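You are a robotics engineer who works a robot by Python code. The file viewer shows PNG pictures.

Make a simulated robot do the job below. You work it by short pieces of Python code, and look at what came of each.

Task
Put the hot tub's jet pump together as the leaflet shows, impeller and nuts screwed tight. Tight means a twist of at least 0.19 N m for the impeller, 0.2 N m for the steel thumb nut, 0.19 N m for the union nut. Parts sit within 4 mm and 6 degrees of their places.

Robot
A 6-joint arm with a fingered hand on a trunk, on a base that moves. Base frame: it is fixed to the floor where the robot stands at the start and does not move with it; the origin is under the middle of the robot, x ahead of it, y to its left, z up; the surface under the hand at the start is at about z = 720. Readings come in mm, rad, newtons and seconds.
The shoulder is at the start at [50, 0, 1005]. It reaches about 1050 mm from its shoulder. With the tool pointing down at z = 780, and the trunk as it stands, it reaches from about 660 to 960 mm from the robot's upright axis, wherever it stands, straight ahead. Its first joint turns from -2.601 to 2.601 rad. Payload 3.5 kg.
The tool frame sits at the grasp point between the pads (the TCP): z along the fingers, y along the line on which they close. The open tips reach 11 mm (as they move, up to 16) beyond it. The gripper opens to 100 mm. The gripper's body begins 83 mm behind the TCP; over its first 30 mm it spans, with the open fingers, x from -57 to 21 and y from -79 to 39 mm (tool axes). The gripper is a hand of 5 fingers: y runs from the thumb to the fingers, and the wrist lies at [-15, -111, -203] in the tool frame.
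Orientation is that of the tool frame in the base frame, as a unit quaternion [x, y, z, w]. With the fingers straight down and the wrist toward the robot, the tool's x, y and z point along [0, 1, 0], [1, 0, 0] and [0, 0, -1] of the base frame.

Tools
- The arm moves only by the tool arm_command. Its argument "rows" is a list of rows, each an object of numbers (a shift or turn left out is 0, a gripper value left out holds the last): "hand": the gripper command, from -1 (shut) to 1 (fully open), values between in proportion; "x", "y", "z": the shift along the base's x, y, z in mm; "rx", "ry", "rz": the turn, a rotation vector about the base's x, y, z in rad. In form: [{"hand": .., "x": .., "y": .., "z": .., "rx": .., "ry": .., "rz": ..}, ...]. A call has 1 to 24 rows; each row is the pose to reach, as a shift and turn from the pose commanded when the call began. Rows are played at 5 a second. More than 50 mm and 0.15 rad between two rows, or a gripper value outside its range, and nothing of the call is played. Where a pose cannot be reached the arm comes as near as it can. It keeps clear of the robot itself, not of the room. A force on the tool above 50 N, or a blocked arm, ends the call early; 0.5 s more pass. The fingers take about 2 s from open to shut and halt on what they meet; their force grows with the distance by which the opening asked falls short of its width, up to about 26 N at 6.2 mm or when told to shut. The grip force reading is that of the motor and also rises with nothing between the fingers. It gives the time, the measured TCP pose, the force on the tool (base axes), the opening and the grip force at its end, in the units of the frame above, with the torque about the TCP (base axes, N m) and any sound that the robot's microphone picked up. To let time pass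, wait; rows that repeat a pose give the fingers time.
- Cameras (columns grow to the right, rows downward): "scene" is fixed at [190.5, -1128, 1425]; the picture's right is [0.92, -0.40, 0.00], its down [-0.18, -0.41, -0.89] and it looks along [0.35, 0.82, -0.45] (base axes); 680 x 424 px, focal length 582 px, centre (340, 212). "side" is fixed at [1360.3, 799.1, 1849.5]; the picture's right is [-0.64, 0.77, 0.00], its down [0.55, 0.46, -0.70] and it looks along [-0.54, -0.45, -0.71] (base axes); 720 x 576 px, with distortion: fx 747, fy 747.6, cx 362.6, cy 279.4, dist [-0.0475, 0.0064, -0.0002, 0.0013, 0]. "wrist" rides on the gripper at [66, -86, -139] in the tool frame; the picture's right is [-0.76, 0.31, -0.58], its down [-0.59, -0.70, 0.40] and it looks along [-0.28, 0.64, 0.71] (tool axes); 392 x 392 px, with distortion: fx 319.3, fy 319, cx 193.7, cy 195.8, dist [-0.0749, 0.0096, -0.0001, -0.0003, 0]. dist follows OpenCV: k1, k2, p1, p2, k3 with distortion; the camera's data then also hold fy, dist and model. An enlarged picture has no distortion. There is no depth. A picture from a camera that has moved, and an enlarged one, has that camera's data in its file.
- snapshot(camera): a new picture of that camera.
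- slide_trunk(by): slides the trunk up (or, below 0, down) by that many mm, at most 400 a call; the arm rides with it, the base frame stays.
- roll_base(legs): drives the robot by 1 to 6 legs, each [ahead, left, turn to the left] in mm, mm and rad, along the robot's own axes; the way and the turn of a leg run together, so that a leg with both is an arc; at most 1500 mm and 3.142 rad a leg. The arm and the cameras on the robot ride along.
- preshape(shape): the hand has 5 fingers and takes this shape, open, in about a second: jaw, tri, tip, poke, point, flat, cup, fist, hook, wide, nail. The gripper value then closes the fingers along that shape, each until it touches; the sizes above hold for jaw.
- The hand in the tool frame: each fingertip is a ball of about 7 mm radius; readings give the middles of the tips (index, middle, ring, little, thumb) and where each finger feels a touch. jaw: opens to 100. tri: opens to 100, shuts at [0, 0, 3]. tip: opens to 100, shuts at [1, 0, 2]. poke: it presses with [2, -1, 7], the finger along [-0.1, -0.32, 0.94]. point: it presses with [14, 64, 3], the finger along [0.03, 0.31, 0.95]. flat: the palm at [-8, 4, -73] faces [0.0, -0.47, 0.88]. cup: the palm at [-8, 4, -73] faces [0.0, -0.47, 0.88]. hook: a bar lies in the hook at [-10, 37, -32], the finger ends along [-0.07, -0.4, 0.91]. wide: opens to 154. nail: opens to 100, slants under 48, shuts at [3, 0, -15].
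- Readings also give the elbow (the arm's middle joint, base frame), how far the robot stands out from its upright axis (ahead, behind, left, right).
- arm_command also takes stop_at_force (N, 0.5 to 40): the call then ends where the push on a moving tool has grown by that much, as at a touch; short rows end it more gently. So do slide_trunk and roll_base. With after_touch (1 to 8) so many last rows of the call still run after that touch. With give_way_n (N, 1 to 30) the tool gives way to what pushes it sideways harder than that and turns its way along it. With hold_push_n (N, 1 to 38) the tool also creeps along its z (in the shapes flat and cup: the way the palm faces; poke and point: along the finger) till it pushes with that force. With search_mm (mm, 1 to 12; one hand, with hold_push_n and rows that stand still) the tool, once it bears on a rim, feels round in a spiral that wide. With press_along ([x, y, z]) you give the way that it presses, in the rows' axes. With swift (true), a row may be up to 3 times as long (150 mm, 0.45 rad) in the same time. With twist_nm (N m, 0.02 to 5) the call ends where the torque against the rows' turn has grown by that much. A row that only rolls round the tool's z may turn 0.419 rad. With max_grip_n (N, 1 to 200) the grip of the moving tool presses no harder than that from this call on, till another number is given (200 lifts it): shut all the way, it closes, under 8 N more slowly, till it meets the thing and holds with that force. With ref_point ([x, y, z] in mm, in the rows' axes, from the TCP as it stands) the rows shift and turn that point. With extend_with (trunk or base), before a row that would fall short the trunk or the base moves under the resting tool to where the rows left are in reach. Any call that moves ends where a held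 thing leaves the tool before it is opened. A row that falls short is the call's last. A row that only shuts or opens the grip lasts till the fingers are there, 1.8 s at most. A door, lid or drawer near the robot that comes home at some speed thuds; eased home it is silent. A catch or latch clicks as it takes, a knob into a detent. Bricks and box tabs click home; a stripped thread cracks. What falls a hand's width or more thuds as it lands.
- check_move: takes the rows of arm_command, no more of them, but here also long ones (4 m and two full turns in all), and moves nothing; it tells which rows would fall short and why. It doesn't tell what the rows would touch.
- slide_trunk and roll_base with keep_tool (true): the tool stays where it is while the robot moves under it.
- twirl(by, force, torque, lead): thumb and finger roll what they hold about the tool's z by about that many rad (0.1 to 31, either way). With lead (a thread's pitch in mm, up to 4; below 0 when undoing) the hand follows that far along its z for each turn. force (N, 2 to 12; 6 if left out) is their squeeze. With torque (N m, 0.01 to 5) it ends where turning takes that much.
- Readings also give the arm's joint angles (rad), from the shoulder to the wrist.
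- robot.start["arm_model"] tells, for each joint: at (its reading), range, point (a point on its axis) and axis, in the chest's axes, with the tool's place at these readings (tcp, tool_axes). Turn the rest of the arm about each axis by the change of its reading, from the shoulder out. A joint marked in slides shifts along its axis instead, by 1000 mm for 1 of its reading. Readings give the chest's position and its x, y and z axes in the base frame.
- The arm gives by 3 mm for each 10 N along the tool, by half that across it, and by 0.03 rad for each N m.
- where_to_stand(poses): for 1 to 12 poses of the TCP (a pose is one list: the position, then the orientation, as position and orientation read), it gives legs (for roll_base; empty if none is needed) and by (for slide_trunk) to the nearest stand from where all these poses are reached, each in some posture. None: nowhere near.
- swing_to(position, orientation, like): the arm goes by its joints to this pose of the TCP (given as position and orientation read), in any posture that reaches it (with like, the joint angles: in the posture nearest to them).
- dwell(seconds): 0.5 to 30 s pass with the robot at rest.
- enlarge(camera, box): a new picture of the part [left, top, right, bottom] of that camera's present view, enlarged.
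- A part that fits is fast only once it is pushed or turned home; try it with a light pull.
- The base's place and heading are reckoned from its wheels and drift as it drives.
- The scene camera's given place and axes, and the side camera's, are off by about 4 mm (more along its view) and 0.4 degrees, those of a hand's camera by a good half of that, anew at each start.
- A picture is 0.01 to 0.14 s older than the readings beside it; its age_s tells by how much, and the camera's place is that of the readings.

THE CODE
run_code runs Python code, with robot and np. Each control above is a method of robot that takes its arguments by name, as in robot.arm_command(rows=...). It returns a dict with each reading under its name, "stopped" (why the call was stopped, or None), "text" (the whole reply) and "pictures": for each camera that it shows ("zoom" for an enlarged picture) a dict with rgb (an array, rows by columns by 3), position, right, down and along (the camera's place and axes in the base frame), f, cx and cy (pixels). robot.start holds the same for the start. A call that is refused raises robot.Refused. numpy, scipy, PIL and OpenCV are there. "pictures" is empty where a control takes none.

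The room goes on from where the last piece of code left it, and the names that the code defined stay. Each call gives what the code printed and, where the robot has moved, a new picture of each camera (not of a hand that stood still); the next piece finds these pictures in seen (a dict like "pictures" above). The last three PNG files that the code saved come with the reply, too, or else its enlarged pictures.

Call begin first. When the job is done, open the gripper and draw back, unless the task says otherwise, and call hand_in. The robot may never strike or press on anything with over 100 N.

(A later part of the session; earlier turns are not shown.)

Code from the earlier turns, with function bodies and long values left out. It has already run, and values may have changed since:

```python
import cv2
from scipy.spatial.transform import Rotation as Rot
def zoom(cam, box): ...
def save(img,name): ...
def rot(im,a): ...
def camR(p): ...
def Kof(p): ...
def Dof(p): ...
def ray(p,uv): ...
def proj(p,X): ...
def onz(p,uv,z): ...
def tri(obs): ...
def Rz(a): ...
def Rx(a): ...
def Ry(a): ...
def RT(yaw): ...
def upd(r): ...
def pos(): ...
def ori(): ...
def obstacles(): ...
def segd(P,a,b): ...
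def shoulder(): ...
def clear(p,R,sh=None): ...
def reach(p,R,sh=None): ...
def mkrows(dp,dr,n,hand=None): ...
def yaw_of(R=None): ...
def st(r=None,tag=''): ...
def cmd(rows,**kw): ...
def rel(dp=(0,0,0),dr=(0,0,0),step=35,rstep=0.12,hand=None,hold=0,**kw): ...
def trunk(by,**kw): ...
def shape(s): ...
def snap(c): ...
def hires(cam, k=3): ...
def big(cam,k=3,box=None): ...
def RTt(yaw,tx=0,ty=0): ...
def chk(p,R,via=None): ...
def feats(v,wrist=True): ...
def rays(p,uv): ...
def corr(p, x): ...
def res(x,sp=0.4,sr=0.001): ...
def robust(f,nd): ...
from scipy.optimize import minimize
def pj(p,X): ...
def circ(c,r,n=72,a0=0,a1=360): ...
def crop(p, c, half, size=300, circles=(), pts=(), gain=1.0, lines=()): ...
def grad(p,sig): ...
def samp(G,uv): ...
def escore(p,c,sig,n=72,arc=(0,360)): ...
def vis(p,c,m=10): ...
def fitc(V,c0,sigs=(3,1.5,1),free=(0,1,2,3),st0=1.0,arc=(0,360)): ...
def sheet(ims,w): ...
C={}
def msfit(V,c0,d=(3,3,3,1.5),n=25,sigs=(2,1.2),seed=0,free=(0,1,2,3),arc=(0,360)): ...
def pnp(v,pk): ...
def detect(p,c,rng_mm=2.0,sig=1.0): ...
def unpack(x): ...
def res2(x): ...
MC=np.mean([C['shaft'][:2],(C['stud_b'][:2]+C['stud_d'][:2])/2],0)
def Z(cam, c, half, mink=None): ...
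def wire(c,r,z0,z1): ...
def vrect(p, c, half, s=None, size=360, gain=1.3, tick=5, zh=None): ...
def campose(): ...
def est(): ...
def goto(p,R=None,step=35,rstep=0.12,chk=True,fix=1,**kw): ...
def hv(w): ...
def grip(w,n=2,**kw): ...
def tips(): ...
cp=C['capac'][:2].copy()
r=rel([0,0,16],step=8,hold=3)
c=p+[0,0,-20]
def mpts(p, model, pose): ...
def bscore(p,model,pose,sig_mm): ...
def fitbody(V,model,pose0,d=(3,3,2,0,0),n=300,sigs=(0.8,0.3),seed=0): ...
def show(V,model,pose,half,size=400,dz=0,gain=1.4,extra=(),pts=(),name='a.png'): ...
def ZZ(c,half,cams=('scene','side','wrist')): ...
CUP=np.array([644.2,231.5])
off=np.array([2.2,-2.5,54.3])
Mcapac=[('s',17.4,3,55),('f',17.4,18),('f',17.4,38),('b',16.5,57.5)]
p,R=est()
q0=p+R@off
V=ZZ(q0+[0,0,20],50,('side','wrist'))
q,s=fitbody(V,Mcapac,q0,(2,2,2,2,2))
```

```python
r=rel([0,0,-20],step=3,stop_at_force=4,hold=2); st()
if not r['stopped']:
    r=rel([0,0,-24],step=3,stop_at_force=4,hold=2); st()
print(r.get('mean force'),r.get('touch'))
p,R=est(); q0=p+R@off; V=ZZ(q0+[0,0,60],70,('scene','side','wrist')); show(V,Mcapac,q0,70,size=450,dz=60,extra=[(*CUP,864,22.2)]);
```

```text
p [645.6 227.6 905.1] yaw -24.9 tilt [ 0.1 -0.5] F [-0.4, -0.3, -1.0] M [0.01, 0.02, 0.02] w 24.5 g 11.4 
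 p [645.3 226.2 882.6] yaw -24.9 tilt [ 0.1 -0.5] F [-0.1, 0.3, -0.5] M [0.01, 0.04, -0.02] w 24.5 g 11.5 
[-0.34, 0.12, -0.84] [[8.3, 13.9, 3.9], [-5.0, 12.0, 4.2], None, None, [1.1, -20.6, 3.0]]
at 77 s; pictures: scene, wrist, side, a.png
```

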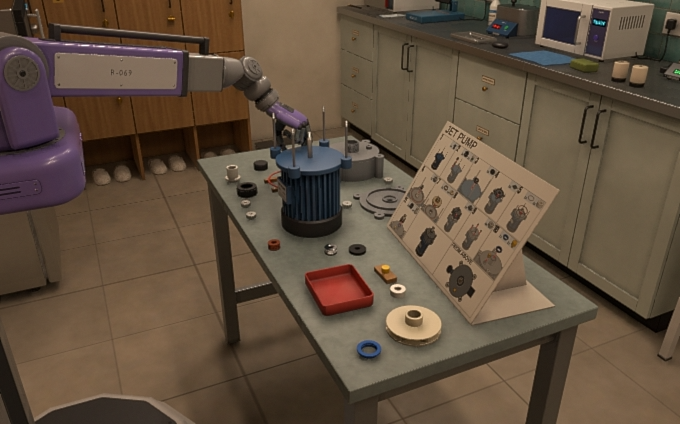

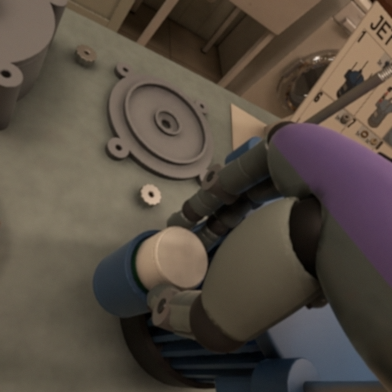

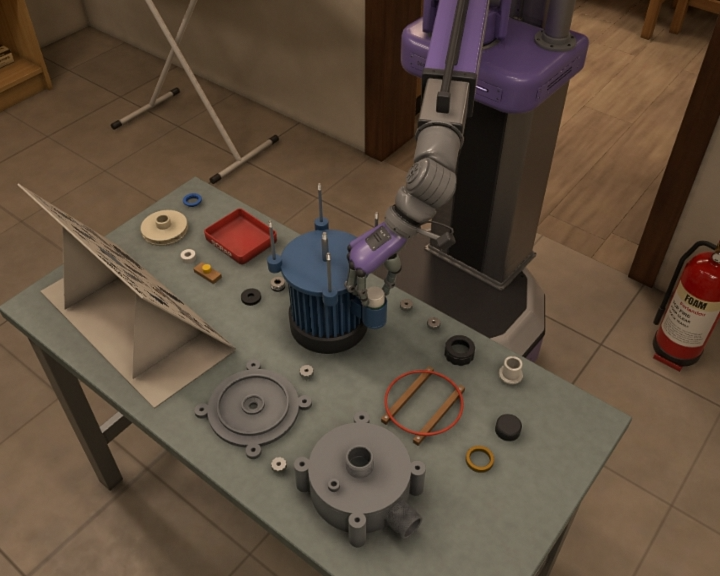

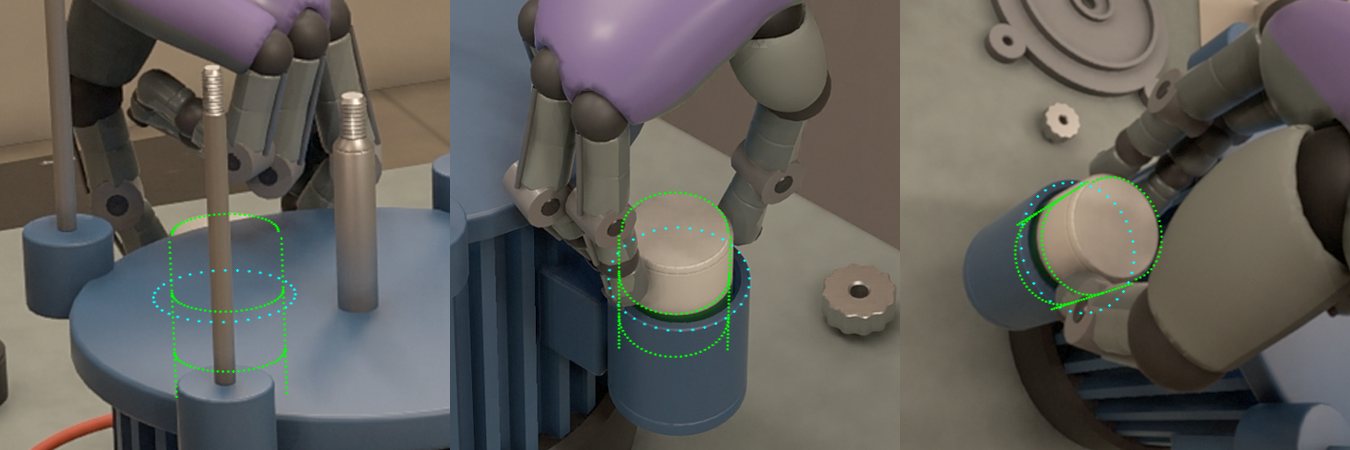

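```python
r=rel([0,0,-11],step=1.5,stop_at_force=3,hold=2); st(); print(r.get('mean force'),r.get('touch'),est()[0])
p,R=est(); q0=p+R@off; V=ZZ(q0+[0,0,60],70,('scene','side')); show(V,Mcapac,q0,70,size=450,dz=60,extra=[(*CUP,864,22.2)]);
```

```text
p [645.4 228.1 878.3] yaw -24.9 tilt [ 0.1 -0.4] F [-1.1, -0.6, 0.0] M [-0.01, -0.01, 0.03] w 24.5 g 11.5 STOP:stopped in row 6: the force on the tool changed by as much as was asked; the commanded pose now lies on the row's line, as far along as the tool got
None [[8.4, 13.8, 3.5], [-6.0, 13.3, 4.6], None, None, [1.7, -20.2, 3.2]] [645.83 227.23 877.75]
at 79 s; pictures: scene, wrist, side, a.png
```

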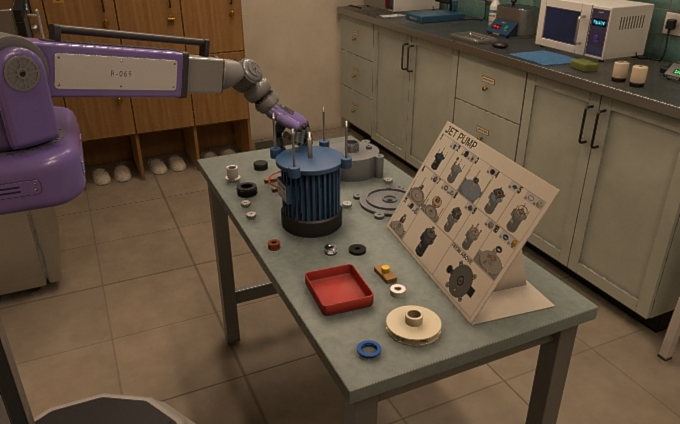

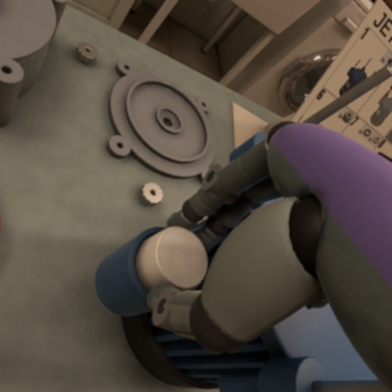

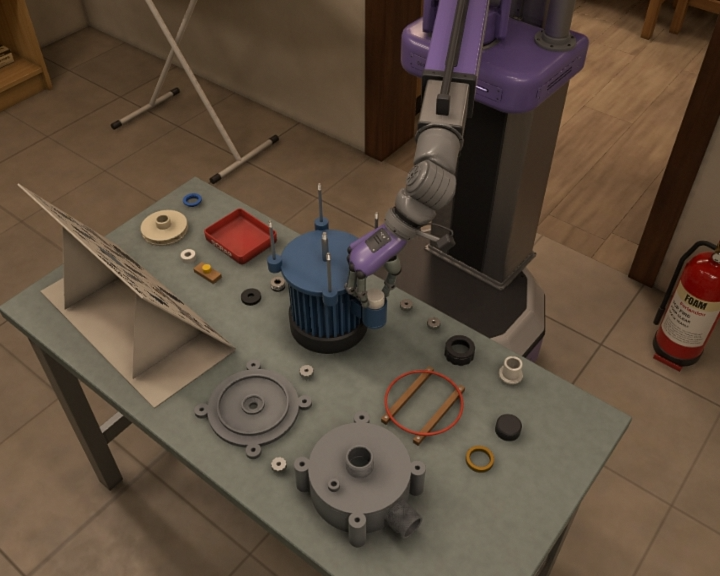

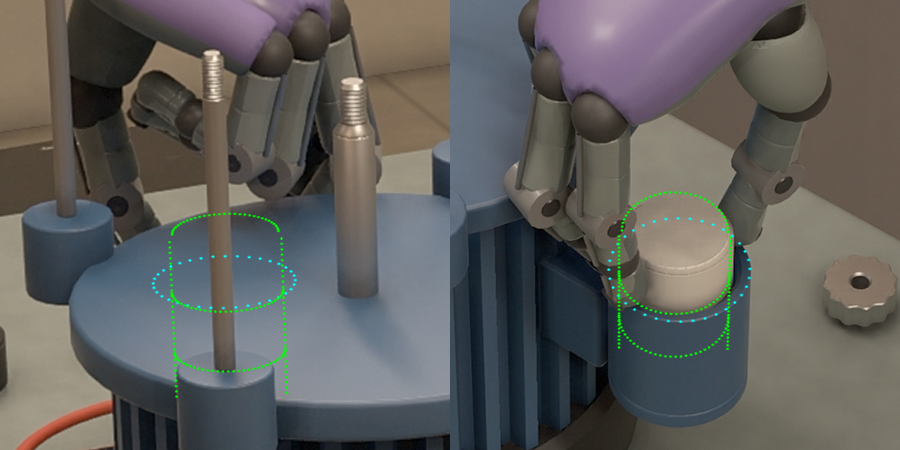

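```python
r=grip(44,2); st(); r=rel([0,3,25],step=8,stop_at_force=5); st(); r=rel([0,40,50],step=20); st()
q0=np.r_[CUP,821]; V=ZZ(q0+[0,0,45],45,('side','wrist'))
q,s=fitbody(V,[('s',17.4,45,55),('b',16.5,57.5),('c',15.2,58)],q0,(1,1,4,0,0)); print(q,s); show(V,Mcapac,q,45,size=400,dz=45,extra=[(*CUP,864,22.2)]);
```

```text
p [645.6 228.2 878.3] yaw -24.7 tilt [ 0.1 -0.6] F [-0.3, -0.2, 0.4] M [-0.01, 0.01, 0.05] w 44.6 g 0.1 
 p [644.9 230.8 901.8] yaw -24.9 tilt [ 0.1 -0.4] F [0.0, -0.3, 0.6] M [-0.02, -0.02, 0.0] w 44.4 g 0.0 
 p [646.4 271.1 952. ] yaw -24.9 tilt [ 0.1 -0.6] F [0.0, -0.3, 0.0] M [-0.02, 0.01, -0.02] w 44.4 g 0.0 
[644.77 231.36 822.52   0.     0.  ] 0.7810740516883161
at 83 s; pictures: scene, wrist, side, a.png
```

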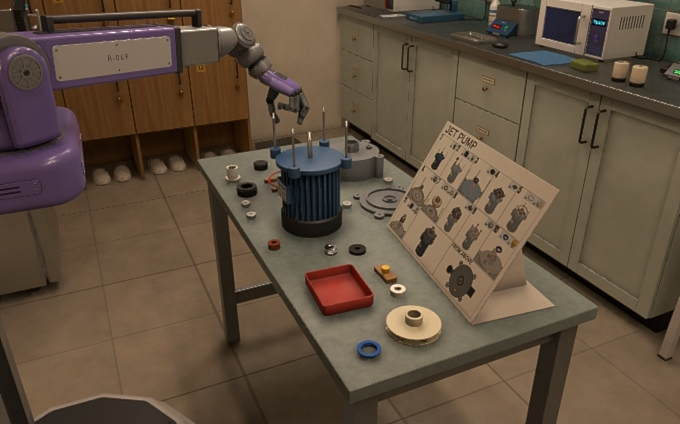

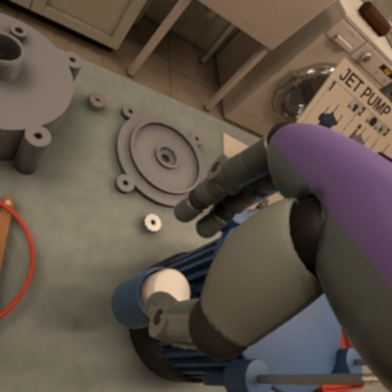

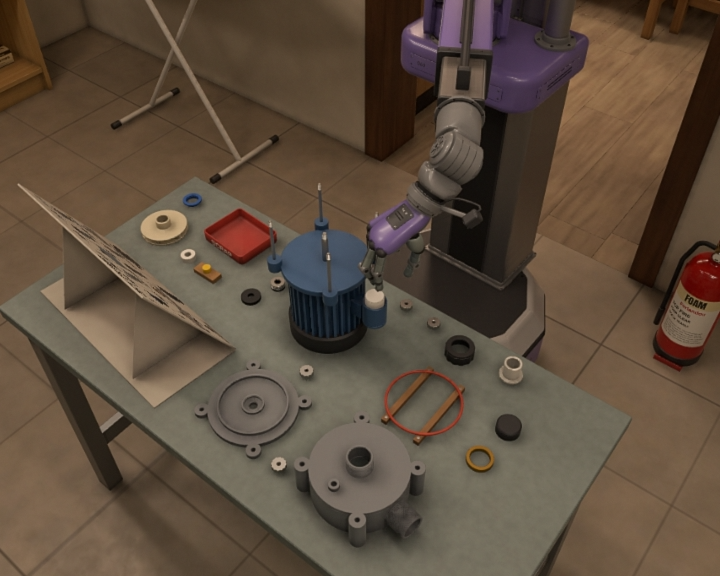

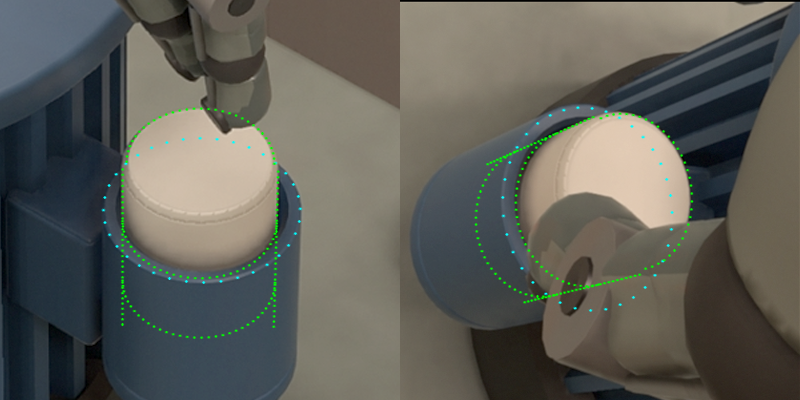

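```python
grip(64)
goto([640,420,900],10); goto([632,526,790],30)
Mcap=[('s',22.3,1,16),('f',22.3,0.3),('c',20.3,20)]
V=ZZ([632,526,730],40); q,s=fitbody(V,Mcap,[632,526,719.8],(2,2,1,0,0)); print(q,s); show(V,Mcap,q,40,dz=10); CAP0=q.copy()
```

```text
[632.51 527.01 719.84   0.     0.  ] 0.8338502936054694
at 88 s; pictures: scene, wrist, side, a.png
```

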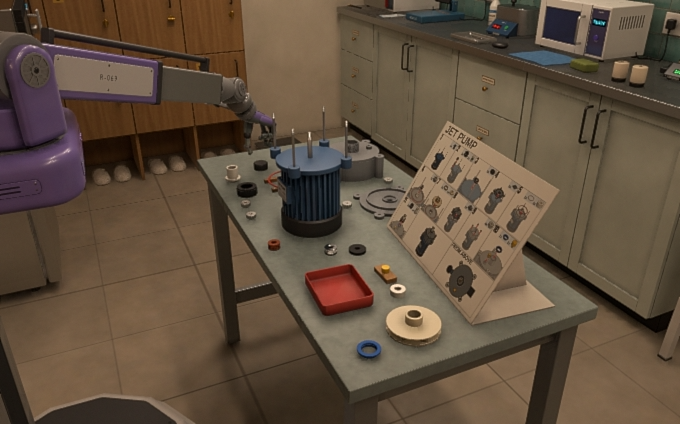

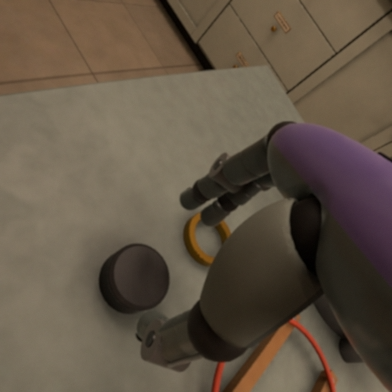

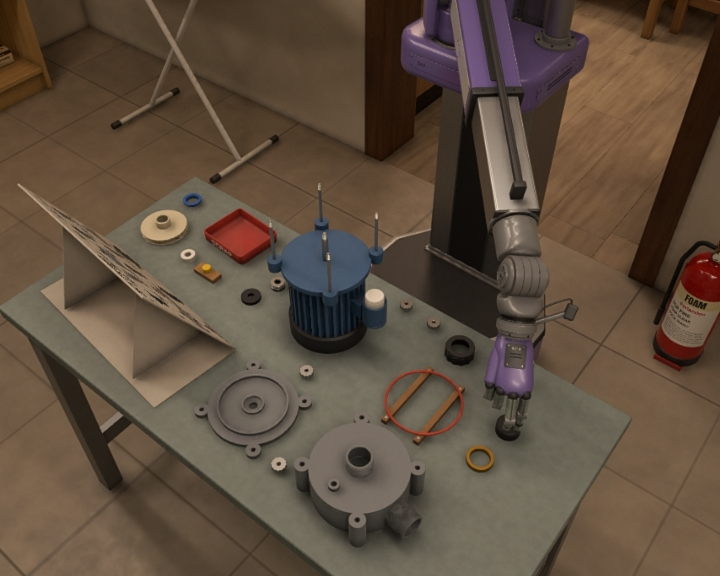

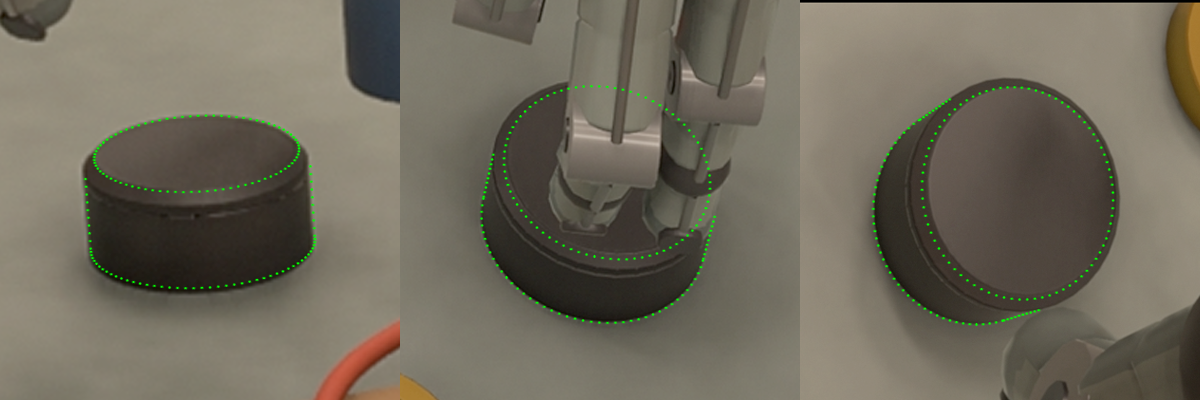

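```python
def close(f=12,n=3):
    r=cmd([dict(hand=-1)]*n,max_grip_n=f); print('closed: w',r['gripper_width'],'g',r['grip_force'],'tips',[r['fingertips'][i] for i in (0,1,4)],'touch',r.get('touch'),r['stopped'] or ''); return r
R=RT(30); goto(np.r_[CAP0[:2],750]+R@[0,1.5,0],R,step=15); goto(np.r_[CAP0[:2],734.5]+R@[0,1.5,0],R,step=5,fix=0,stop_at_force=4); st()
close(12); r=rel([0,0,20],step=8,hold=2); st()
goto([640,450,880],10); goto([655,290,945],-25); st()
p,R=est(); q0=p+R@[0,-2,15]; V=ZZ(q0+[0,0,10],40)
q,s=fitbody(V,Mcap,q0,(3,3,2,3,3)); off=R.T@(q[:3]-p); print(q,s,off); show(V,Mcap,q,40,dz=10);
```

```text
p [633.7 528.7 734.7] yaw 29.7 tilt [0.1 0.1] F [0.1, -0.2, -0.5] M [-0.01, -0.02, 0.0] w 64.9 g 0.1 
closed: w 34.3 g 9.0 tips [[9.0, 23.0, 4.5], [-8.7, 20.5, 3.7], [-0.3, -31.8, 3.2]] touch [[7.9, 18.6, 4.5], [-5.2, 17.3, 4.0], None, None, [0.3, -25.6, 3.3]] 
 p [634.1 526.9 755.5] yaw 29.7 tilt [0.1 0.1] F [-0.2, -0.6, 0.3] M [0.0, 0.0, -0.02] w 35.7 g 10.8 
 p [655.5 289.8 945. ] yaw -24.8 tilt [-0.  -0.4] F [0.1, -0.6, -0.3] M [0.01, 0.03, 0.0] w 34.0 g 11.9 
[652.24 293.14 930.41  -1.32  -3.09] 0.7778109529708335 [ 1.44 -3.92 14.44]
at 98 s; pictures: scene, wrist, side, a.png
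```

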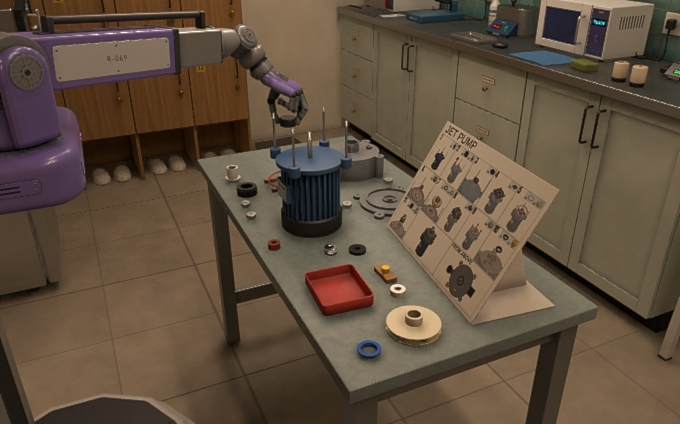

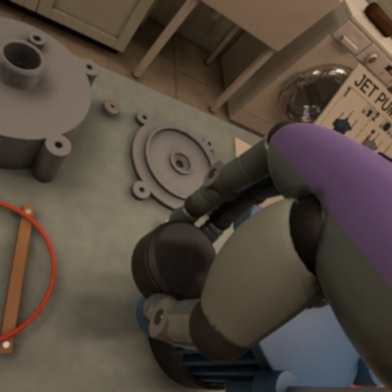

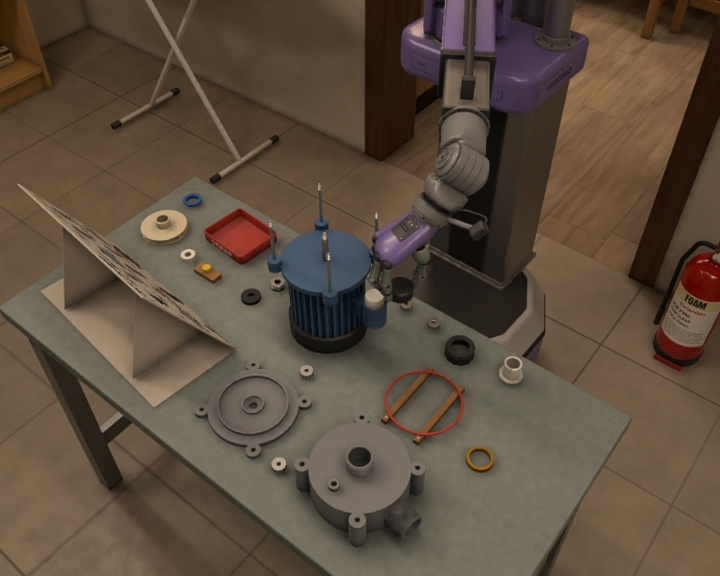

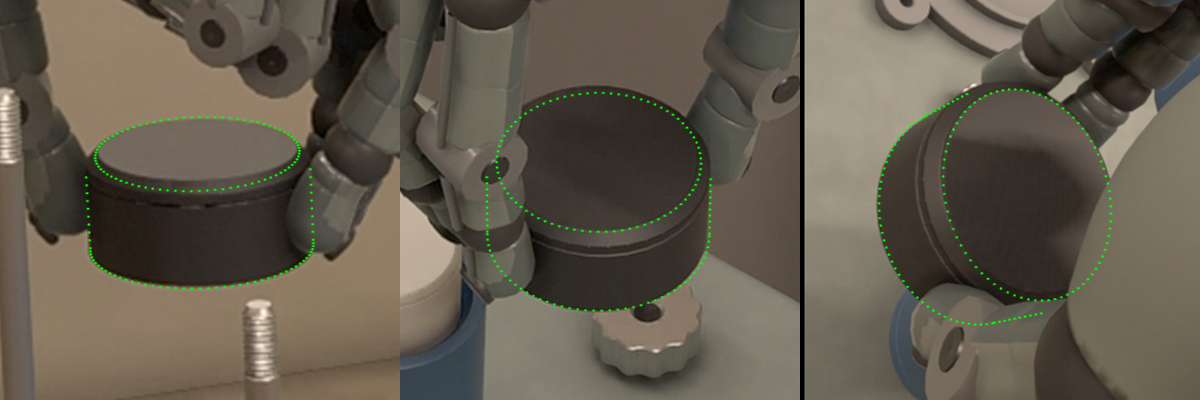

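```python
def axis(q): a=np.array([np.tan(np.radians(q[3])),np.tan(np.radians(q[4])),1]); return a/np.linalg.norm(a)
def bring(q,target,level=1.0,dyaw=0,step=12,**kw):
    # relative move that takes the held thing (pose q) to target, upright
    p,R=est(); dR=Rot.from_euler('z',dyaw,degrees=True)*Rot.from_rotvec(level*np.cross(axis(q),[0,0,1.]))
    pn=np.array(target,float)-dR.apply(q[:3]-p)
    return rel(pn-p,dR.as_rotvec(),step=step,rstep=0.08,**kw)
bring(q,[644.6,231.4,905]); st(); rel([0,0,-19],step=6); st()
V=ZZ([644.6,231.4,890],45); q,s=fitbody(V[1:],Mcap,[644.6,231.4,886],(2,2,2,2,2)); print(q,s); show(V,Mcap,q,45,dz=5,extra=[(644.6,231.4,877.5,17.4),(*CUP,864,22.2)]);
```

```text
p [646.2 227.3 919.3] yaw -24.7 tilt [-1.5 -3.4] F [0.0, -0.2, -0.4] M [0.0, 0.01, -0.02] w 34.0 g 12.4 
 p [646.7 227.2 900.4] yaw -24.7 tilt [-1.5 -3.4] F [-0.6, 0.3, -0.4] M [0.01, -0.02, -0.02] w 34.0 g 11.9 
[644.86 229.76 887.38  -1.63   8.49] 0.7523953280036579
at 101 s; pictures: scene, wrist, side, a.png
```

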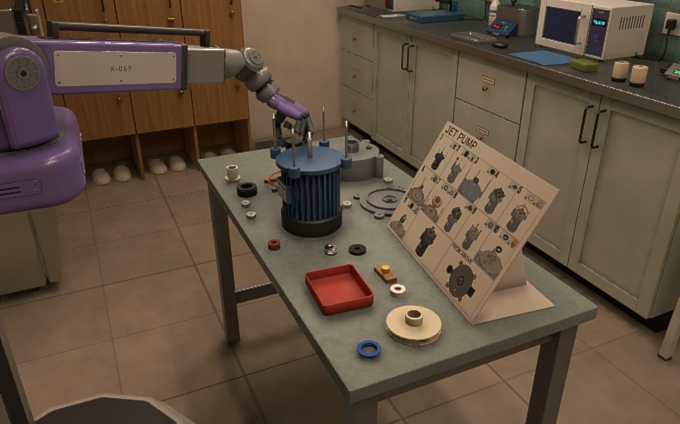

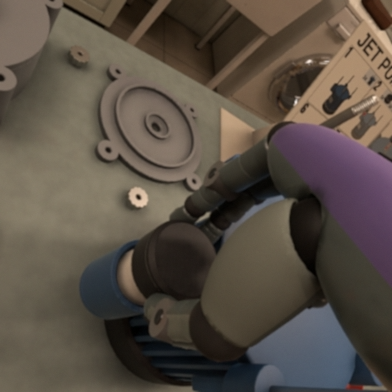

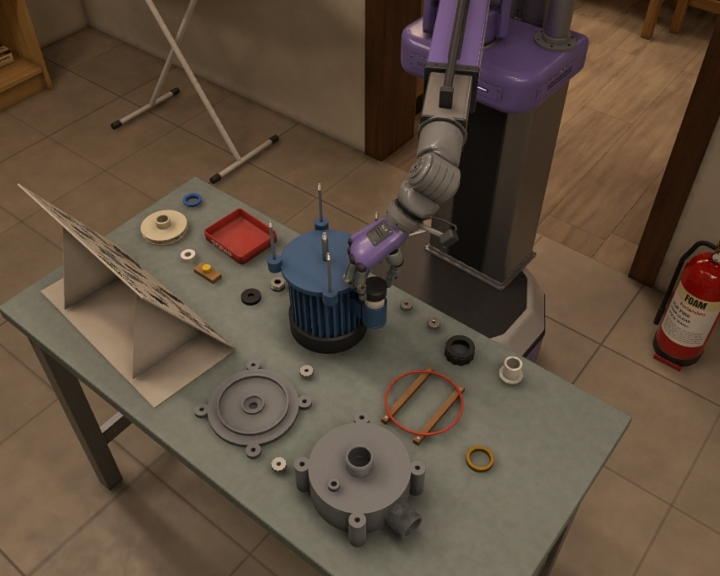

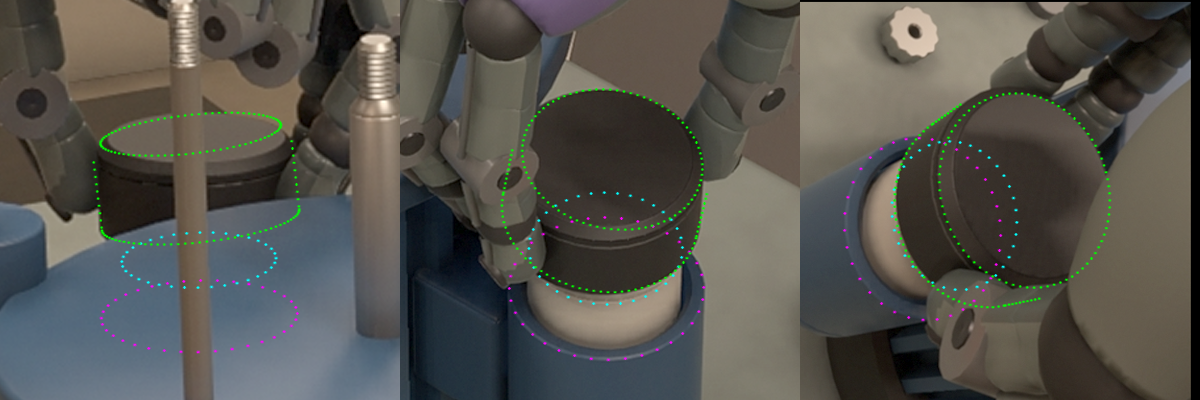

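```python
Mcap=[('s',22.3,1,16),('f',22.3,0.3),('c',20.3,20),('b',22.3,18.2)]
q,s=fitbody(V,Mcap,[644.6,231.4,886],(2,2,2,0,0)); print(q,s)
q,s=fitbody(V,Mcap,q,(.5,.5,.5,1,1),n=30); print(q,s); show(V,Mcap,q,45,dz=5);
```

```text
[644.84 230.66 887.03   0.     0.  ] 0.6496926279085601
[644.55 230.16 886.83   1.76   2.45] 0.7339308015713663
at 101 s; pictures: a.png
```

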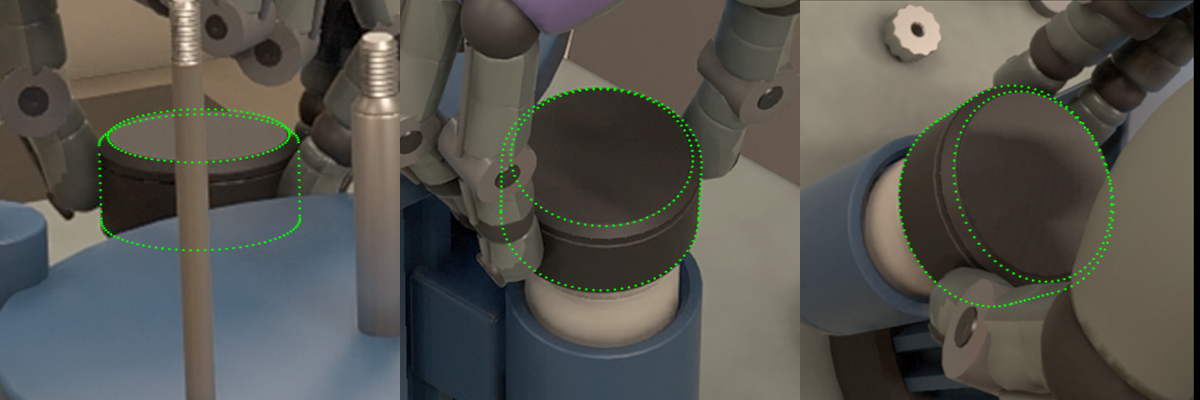

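```python
bring(q,[644.6,231.4,886],level=0.9); st()
r=rel([0,0,-24],step=1.5,stop_at_force=3,hold=2); st(); print(est()[0])
V=ZZ([644.6,231.4,875],45,('side','wrist')); show(V,Mcap,[644.4,231.4,864],45,dz=10);
```

```text
p [646.6 228.  898.9] yaw -24.7 tilt [ 0.2 -1.1] F [0.2, 0.9, 0.2] M [-0.01, 0.01, 0.0] w 34.0 g 11.8 
 p [647.1 229.1 879.3] yaw -24.7 tilt [ 0.2 -1.1] F [0.0, -0.2, 1.3] M [0.03, -0.04, -0.02] w 34.3 g 12.1 STOP:stopped in row 16: the force on the tool changed by as much as was asked; the commanded pose now lies on the row's line, as far along as the tool got
[646.62 229.18 879.19]
at 105 s; pictures: scene, wrist, side, a.png
```

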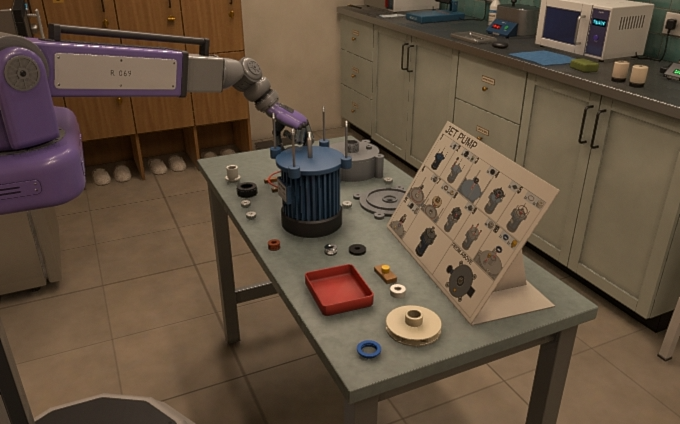

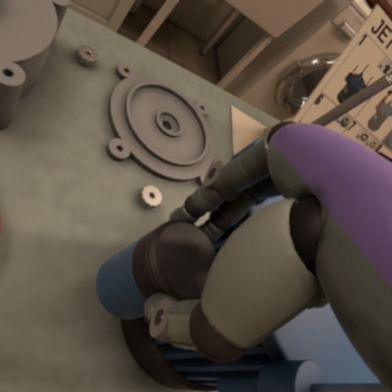

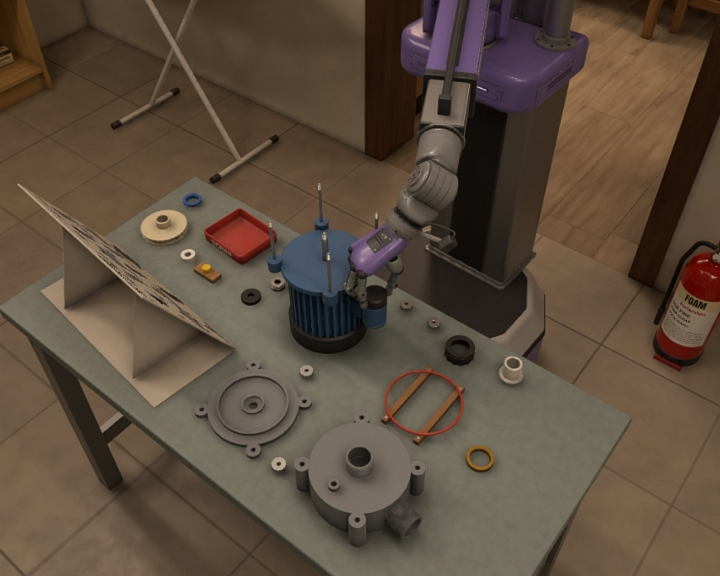

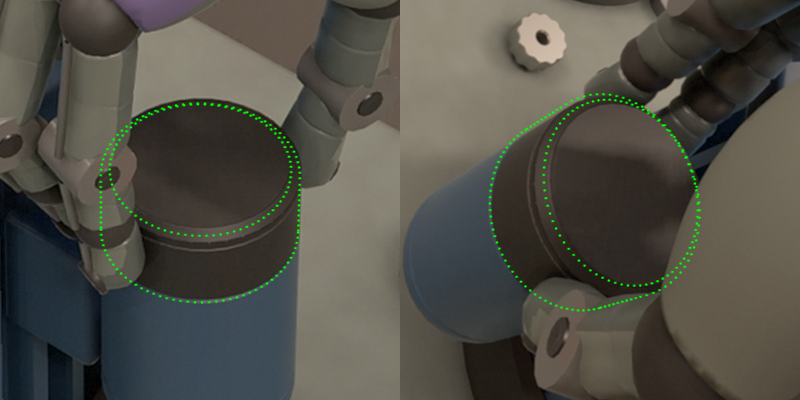

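```python
r=rel([0,0,-4],step=0.7,stop_at_force=7,hold=2); st(); print([l for l in r['text'].split('\n') if 'sound' in l or 'heard' in l])
r=grip(53,2); st(); r=rel([0,2,25],step=8,stop_at_force=5); r=rel([0,50,60],step=20); st()
V=ZZ([644.6,231.4,875],45,('side','wrist')); q,s=fitbody(V,Mcap,[644.4,231.4,864],(1,1,2,0,0)); print(q); show(V,Mcap,q,45,dz=10);
```

```text
p [647.  229.1 879.1] yaw -24.7 tilt [ 0.2 -1.2] F [0.2, 0.1, 1.6] M [0.02, -0.04, 0.03] w 34.5 g 11.9 STOP:stopped in row 8: the force on the tool changed by as much as was asked; the commanded pose now lies on the row's line, as far along as the tool got
[]
 p [647.1 229.  878.7] yaw -24.7 tilt [ 0.2 -1.2] F [0.3, 0.0, 0.4] M [0.0, 0.01, 0.0] w 52.9 g 0.0 
 p [646.2 283.  962.6] yaw -24.7 tilt [ 0.2 -1.2] F [-0.3, 0.1, -0.8] M [-0.03, -0.01, 0.02] w 52.5 g 0.0 
[645.17 232.41 866.68   0.     0.  ]
at 112 s; pictures: scene, wrist, side, a.png
```

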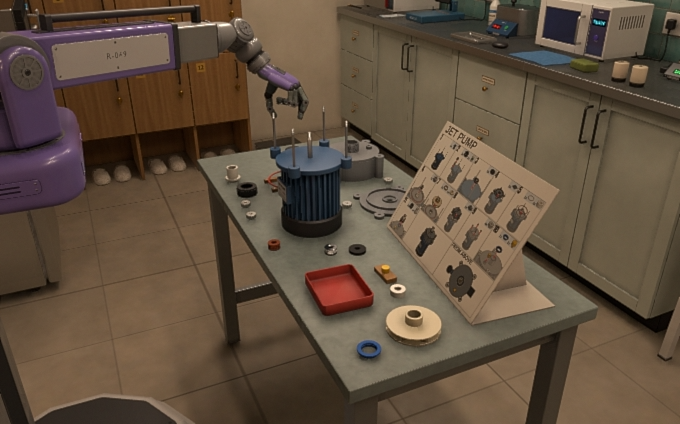

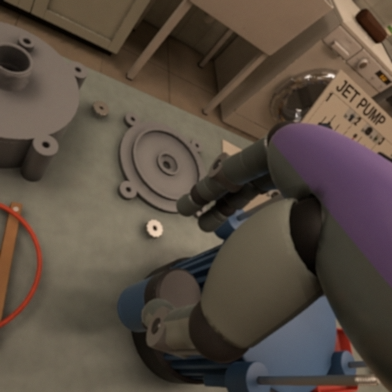

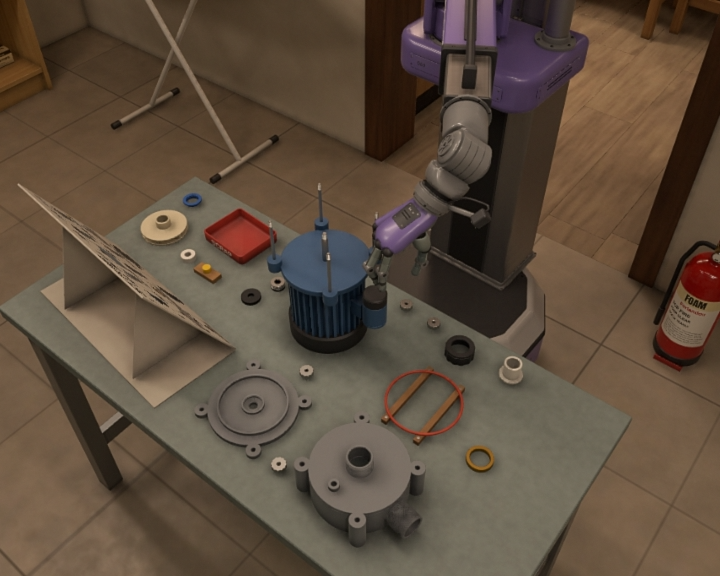

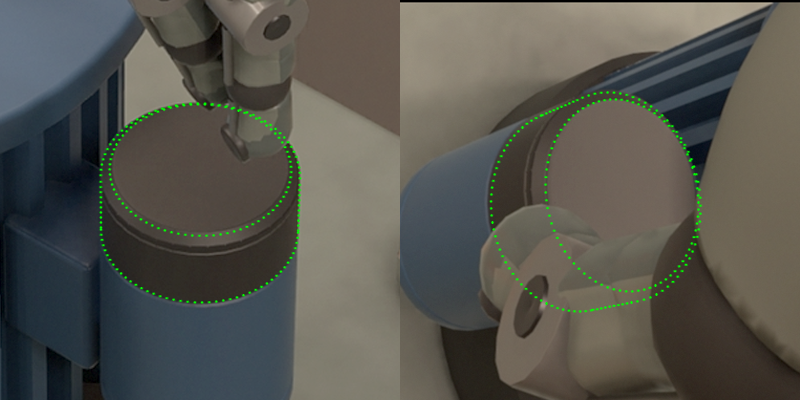

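```python
grip(60)
goto([665,270,1070],-10); goto([680,-70,1070],15); SL=C['sling_o'][:2].copy()
R=RT(20); goto(np.r_[SL,780]+R@[0,1.5,0],R); goto(np.r_[SL,740]+R@[0,1.5,0],R,step=12); st()
Msl=[('c',21,8),('c',6.6,8),('f',21,0),('s',21,1,7)]
V=ZZ([*SL,725],45,('scene','wrist')); show(V,Msl,[*SL,719.8],45,dz=5,pts=tips()[[0,1,4]]);
r=rel([0,0,-14],step=1,stop_at_force=2,hold=2); st(); print(est()[0],r['fingertips'],r.get('touch'))
```

```text
p [696.1 -54.6 741.7] yaw 19.8 tilt [-0.1 -0.2] F [-0.8, -0.5, 1.0] M [-0.01, -0.01, 0.02] w 60.5 g 0.1 
 p [696.4 -56.2 732.4] yaw 19.8 tilt [-0.1 -0.2] F [0.3, 0.4, 0.2] M [0.04, -0.01, -0.02] w 60.2 g 0.0 STOP:stopped in row 11: the force on the tool changed by as much as was asked; the commanded pose now lies on the row's line, as far along as the tool got
[697.07 -56.52 732.62] [[9.4, 37.4, 4.1], [-9.1, 36.8, 4.2], [-24.0, -16.0, -40.9], [-32.7, -16.2, -49.7], [0.5, -38.3, 2.6]] None
at 125 s; pictures: scene, wrist, side, a.png
```

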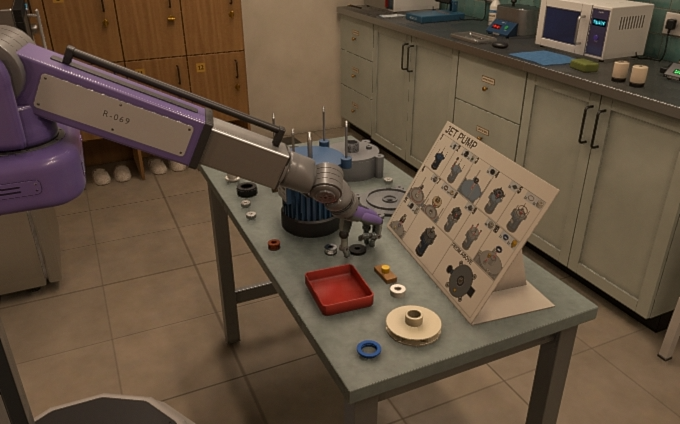

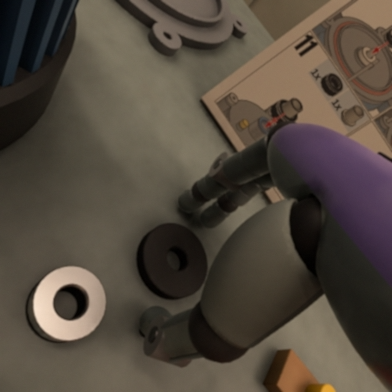

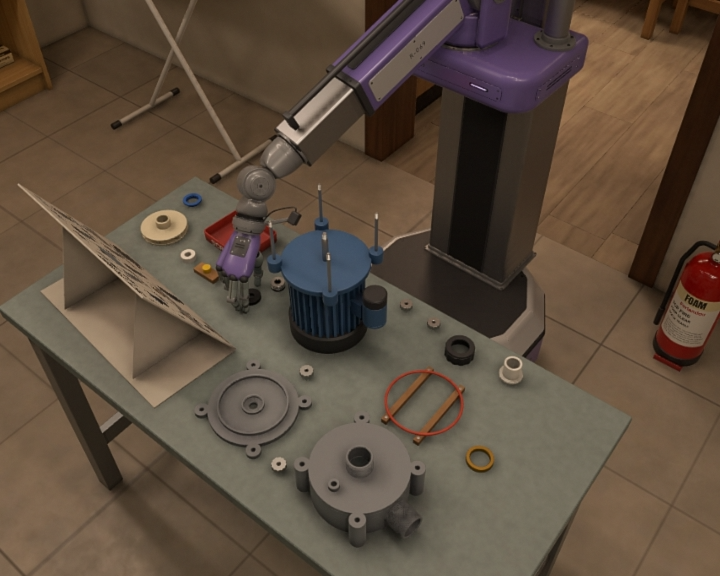

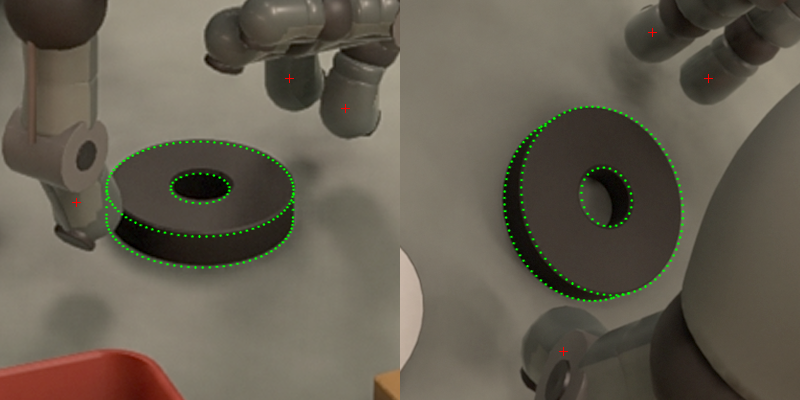

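```python
r=cmd([dict()]*3,hold_push_n=2); st(); print(est()[0],r['fingertips'])
r=cmd([dict(hand=-1)]*4,max_grip_n=8,hold_push_n=2); st(); print(r['fingertips'],r.get('touch'))
r=rel([0,0,24],step=6,hold=2); st(); print(r['fingertips'],r.get('touch'))
p,R=est(); q0=p+R@[0,-2,12]; V=ZZ(q0,40,('scene','wrist'))
Msl=[('c',21,8.5),('c',6.8,8.5),('f',21,0),('s',21,1,7)]
q,s=fitbody(V,Msl,q0,(3,3,2,3,3)); off=R.T@(q[:3]-p); print(q,s,off); show(V,Msl,q,40,dz=5);
```

```text
p [696.7 -54.9 731.4] yaw 19.8 tilt [-0.2 -0.3] F [0.3, -0.4, 1.9] M [-0.01, 0.07, 0.01] w 60.2 g 0.1 
[696.51 -55.84 731.31] [[9.4, 37.4, 4.1], [-9.1, 36.8, 4.2], [-24.0, -16.0, -40.9], [-32.7, -16.2, -49.7], [0.5, -38.3, 2.6]]
 p [696.5 -54.9 731.7] yaw 19.8 tilt [-0.2 -0.3] F [-0.6, 1.0, 3.3] M [0.0, 0.07, -0.02] w 35.5 g 0.2 
[[8.3, 21.5, 4.0], [-8.9, 20.9, 3.5], [-24.0, -16.0, -40.9], [-32.7, -16.2, -49.7], [0.2, -31.2, 2.8]] [[8.1, 15.5, 4.1], [-9.4, 19.3, 8.7], None, None, [2.4, -31.0, 9.1]]
 p [696.4 -55.5 755.8] yaw 19.8 tilt [-0.1 -0.2] F [0.4, -0.3, -0.1] M [-0.01, 0.04, 0.01] w 33.7 g 5.4 
[[8.8, 20.4, 4.2], [-8.9, 19.5, 4.3], [-23.4, -20.6, -51.9], [-31.9, -17.8, -60.9], [-0.2, -29.9, 3.4]] [[8.2, 15.1, 4.0], [-6.3, 15.2, 4.5], None, None, [-0.1, -25.2, 3.1]]
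[692.16 -56.4  743.18   2.48  -0.74] 0.9124865326089306 [ 0.9  -4.55 11.67]
at 129 s; pictures: scene, wrist, side, a.png
```

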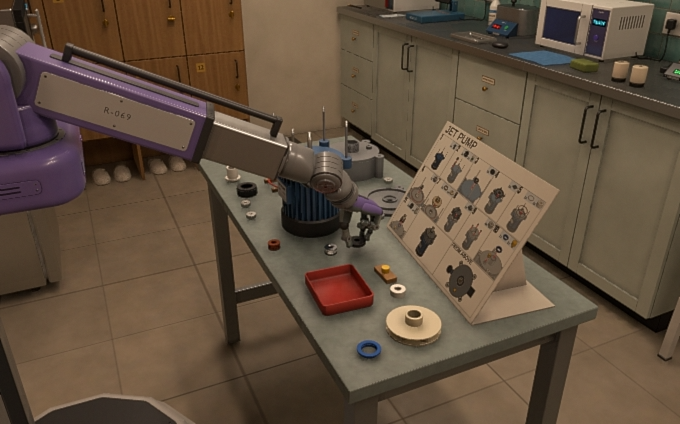

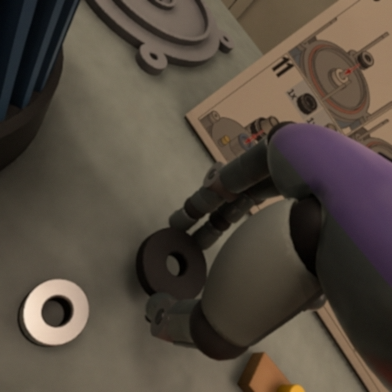

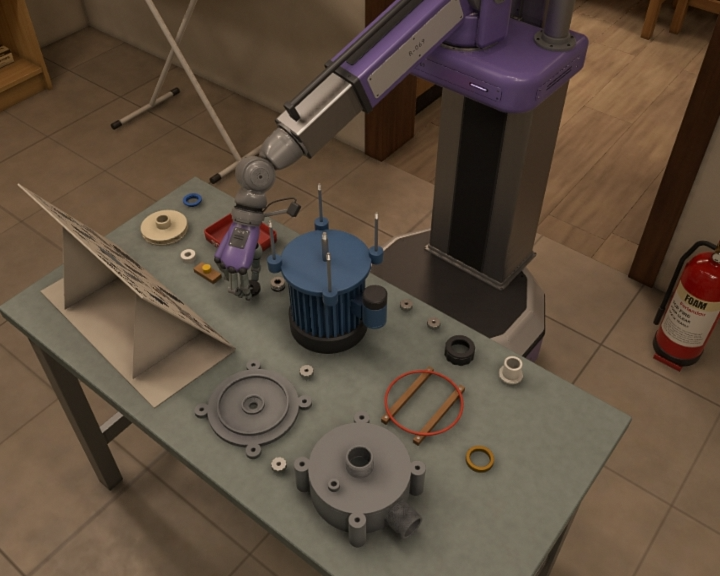

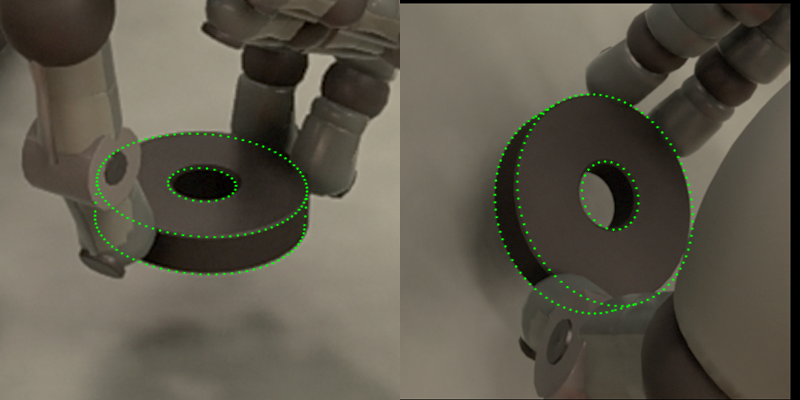

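```python
goto([690,-70,900],15); goto([680,-60,1050],5); R=RT(1.5); goto(np.r_[MC,1035]-R@off,R); goto(np.r_[MC,973]-R@off,R,step=15); st()
p,R=est(); q0=p+R@off; V=ZZ(q0,40)
q,s=fitbody(V,Msl,q0,(2,2,2,3,3)); print(q,s,R.T@(q[:3]-p)); show(V,Msl,q,40,dz=0,extra=[C['shaft']]);
```

```text
p [651.3 116.1 985.9] yaw 1.5 tilt [-0.2 -0.2] F [-0.8, -0.7, -1.1] M [0.0, 0.02, 0.01] w 34.4 g 8.2 
[647.77 116.86 972.91   0.2   -0.65] 0.9267731204426953 [ 0.68 -3.58 12.29]
at 137 s; pictures: scene, wrist, side, a.png
```

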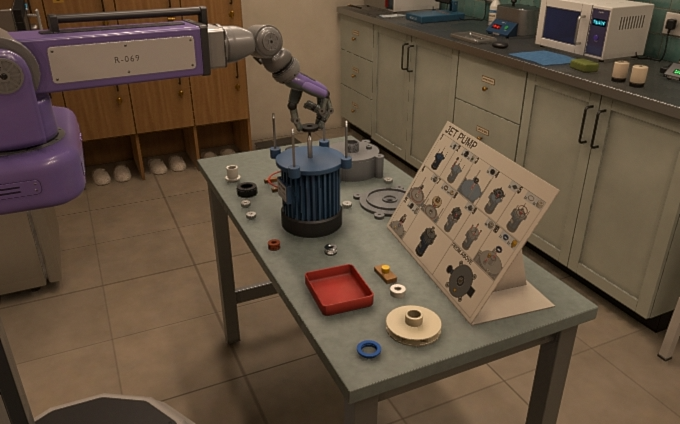

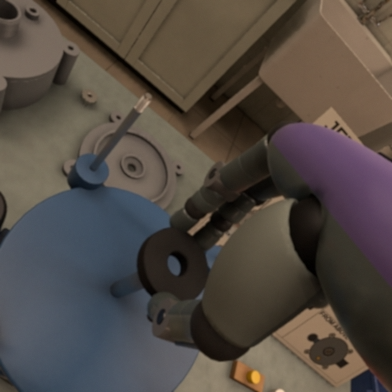

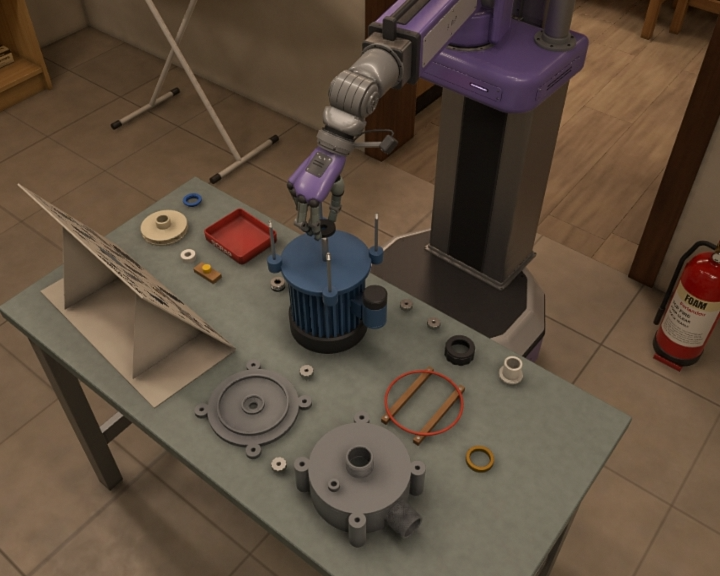

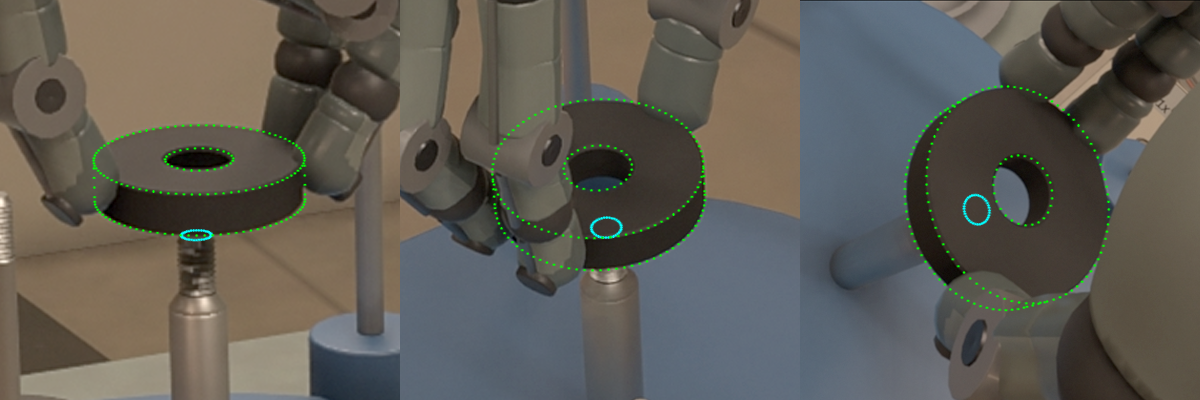

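```python
bring(q,[*MC,970],level=0)
r=rel([0,0,-30],step=1.5,stop_at_force=3,hold=2); st()
if not r['stopped']:
    r=rel([0,0,-30],step=2,stop_at_force=3,hold=2); st()
if not r['stopped']:
    r=rel([0,0,-12],step=1,stop_at_force=3,hold=2); st()
p,R=est(); q0=p+R@off; V=ZZ(q0,45)
q,s=fitbody(V,Msl,q0,(2,2,2,3,3)); print(q,s,R.T@(q[:3]-p)); show(V,Msl,q,45,dz=10);
```

```text
p [650.1 117.8 952.3] yaw 1.5 tilt [-0.2 -0.2] F [0.2, 0.5, -0.3] M [-0.03, -0.02, 0.02] w 35.3 g 5.5 
 p [650.5 115.8 922.6] yaw 1.5 tilt [-0.1 -0.1] F [0.8, 1.2, 1.2] M [0.02, -0.02, 0.02] w 34.5 g 5.4 
 p [649.4 117.1 913.3] yaw 1.6 tilt [-0.2 -0.2] F [0.0, -1.1, 0.1] M [0.01, 0.03, 0.02] w 33.7 g 6.1 STOP:stopped in row 11: the force on the tool changed by as much as was asked; the commanded pose now lies on the row's line, as far along as the tool got
[647.25 118.7  901.7   -0.66  -0.66] 0.71051219611137 [ 1.28 -2.77 12.31]
at 149 s; pictures: scene, wrist, side, a.png
```

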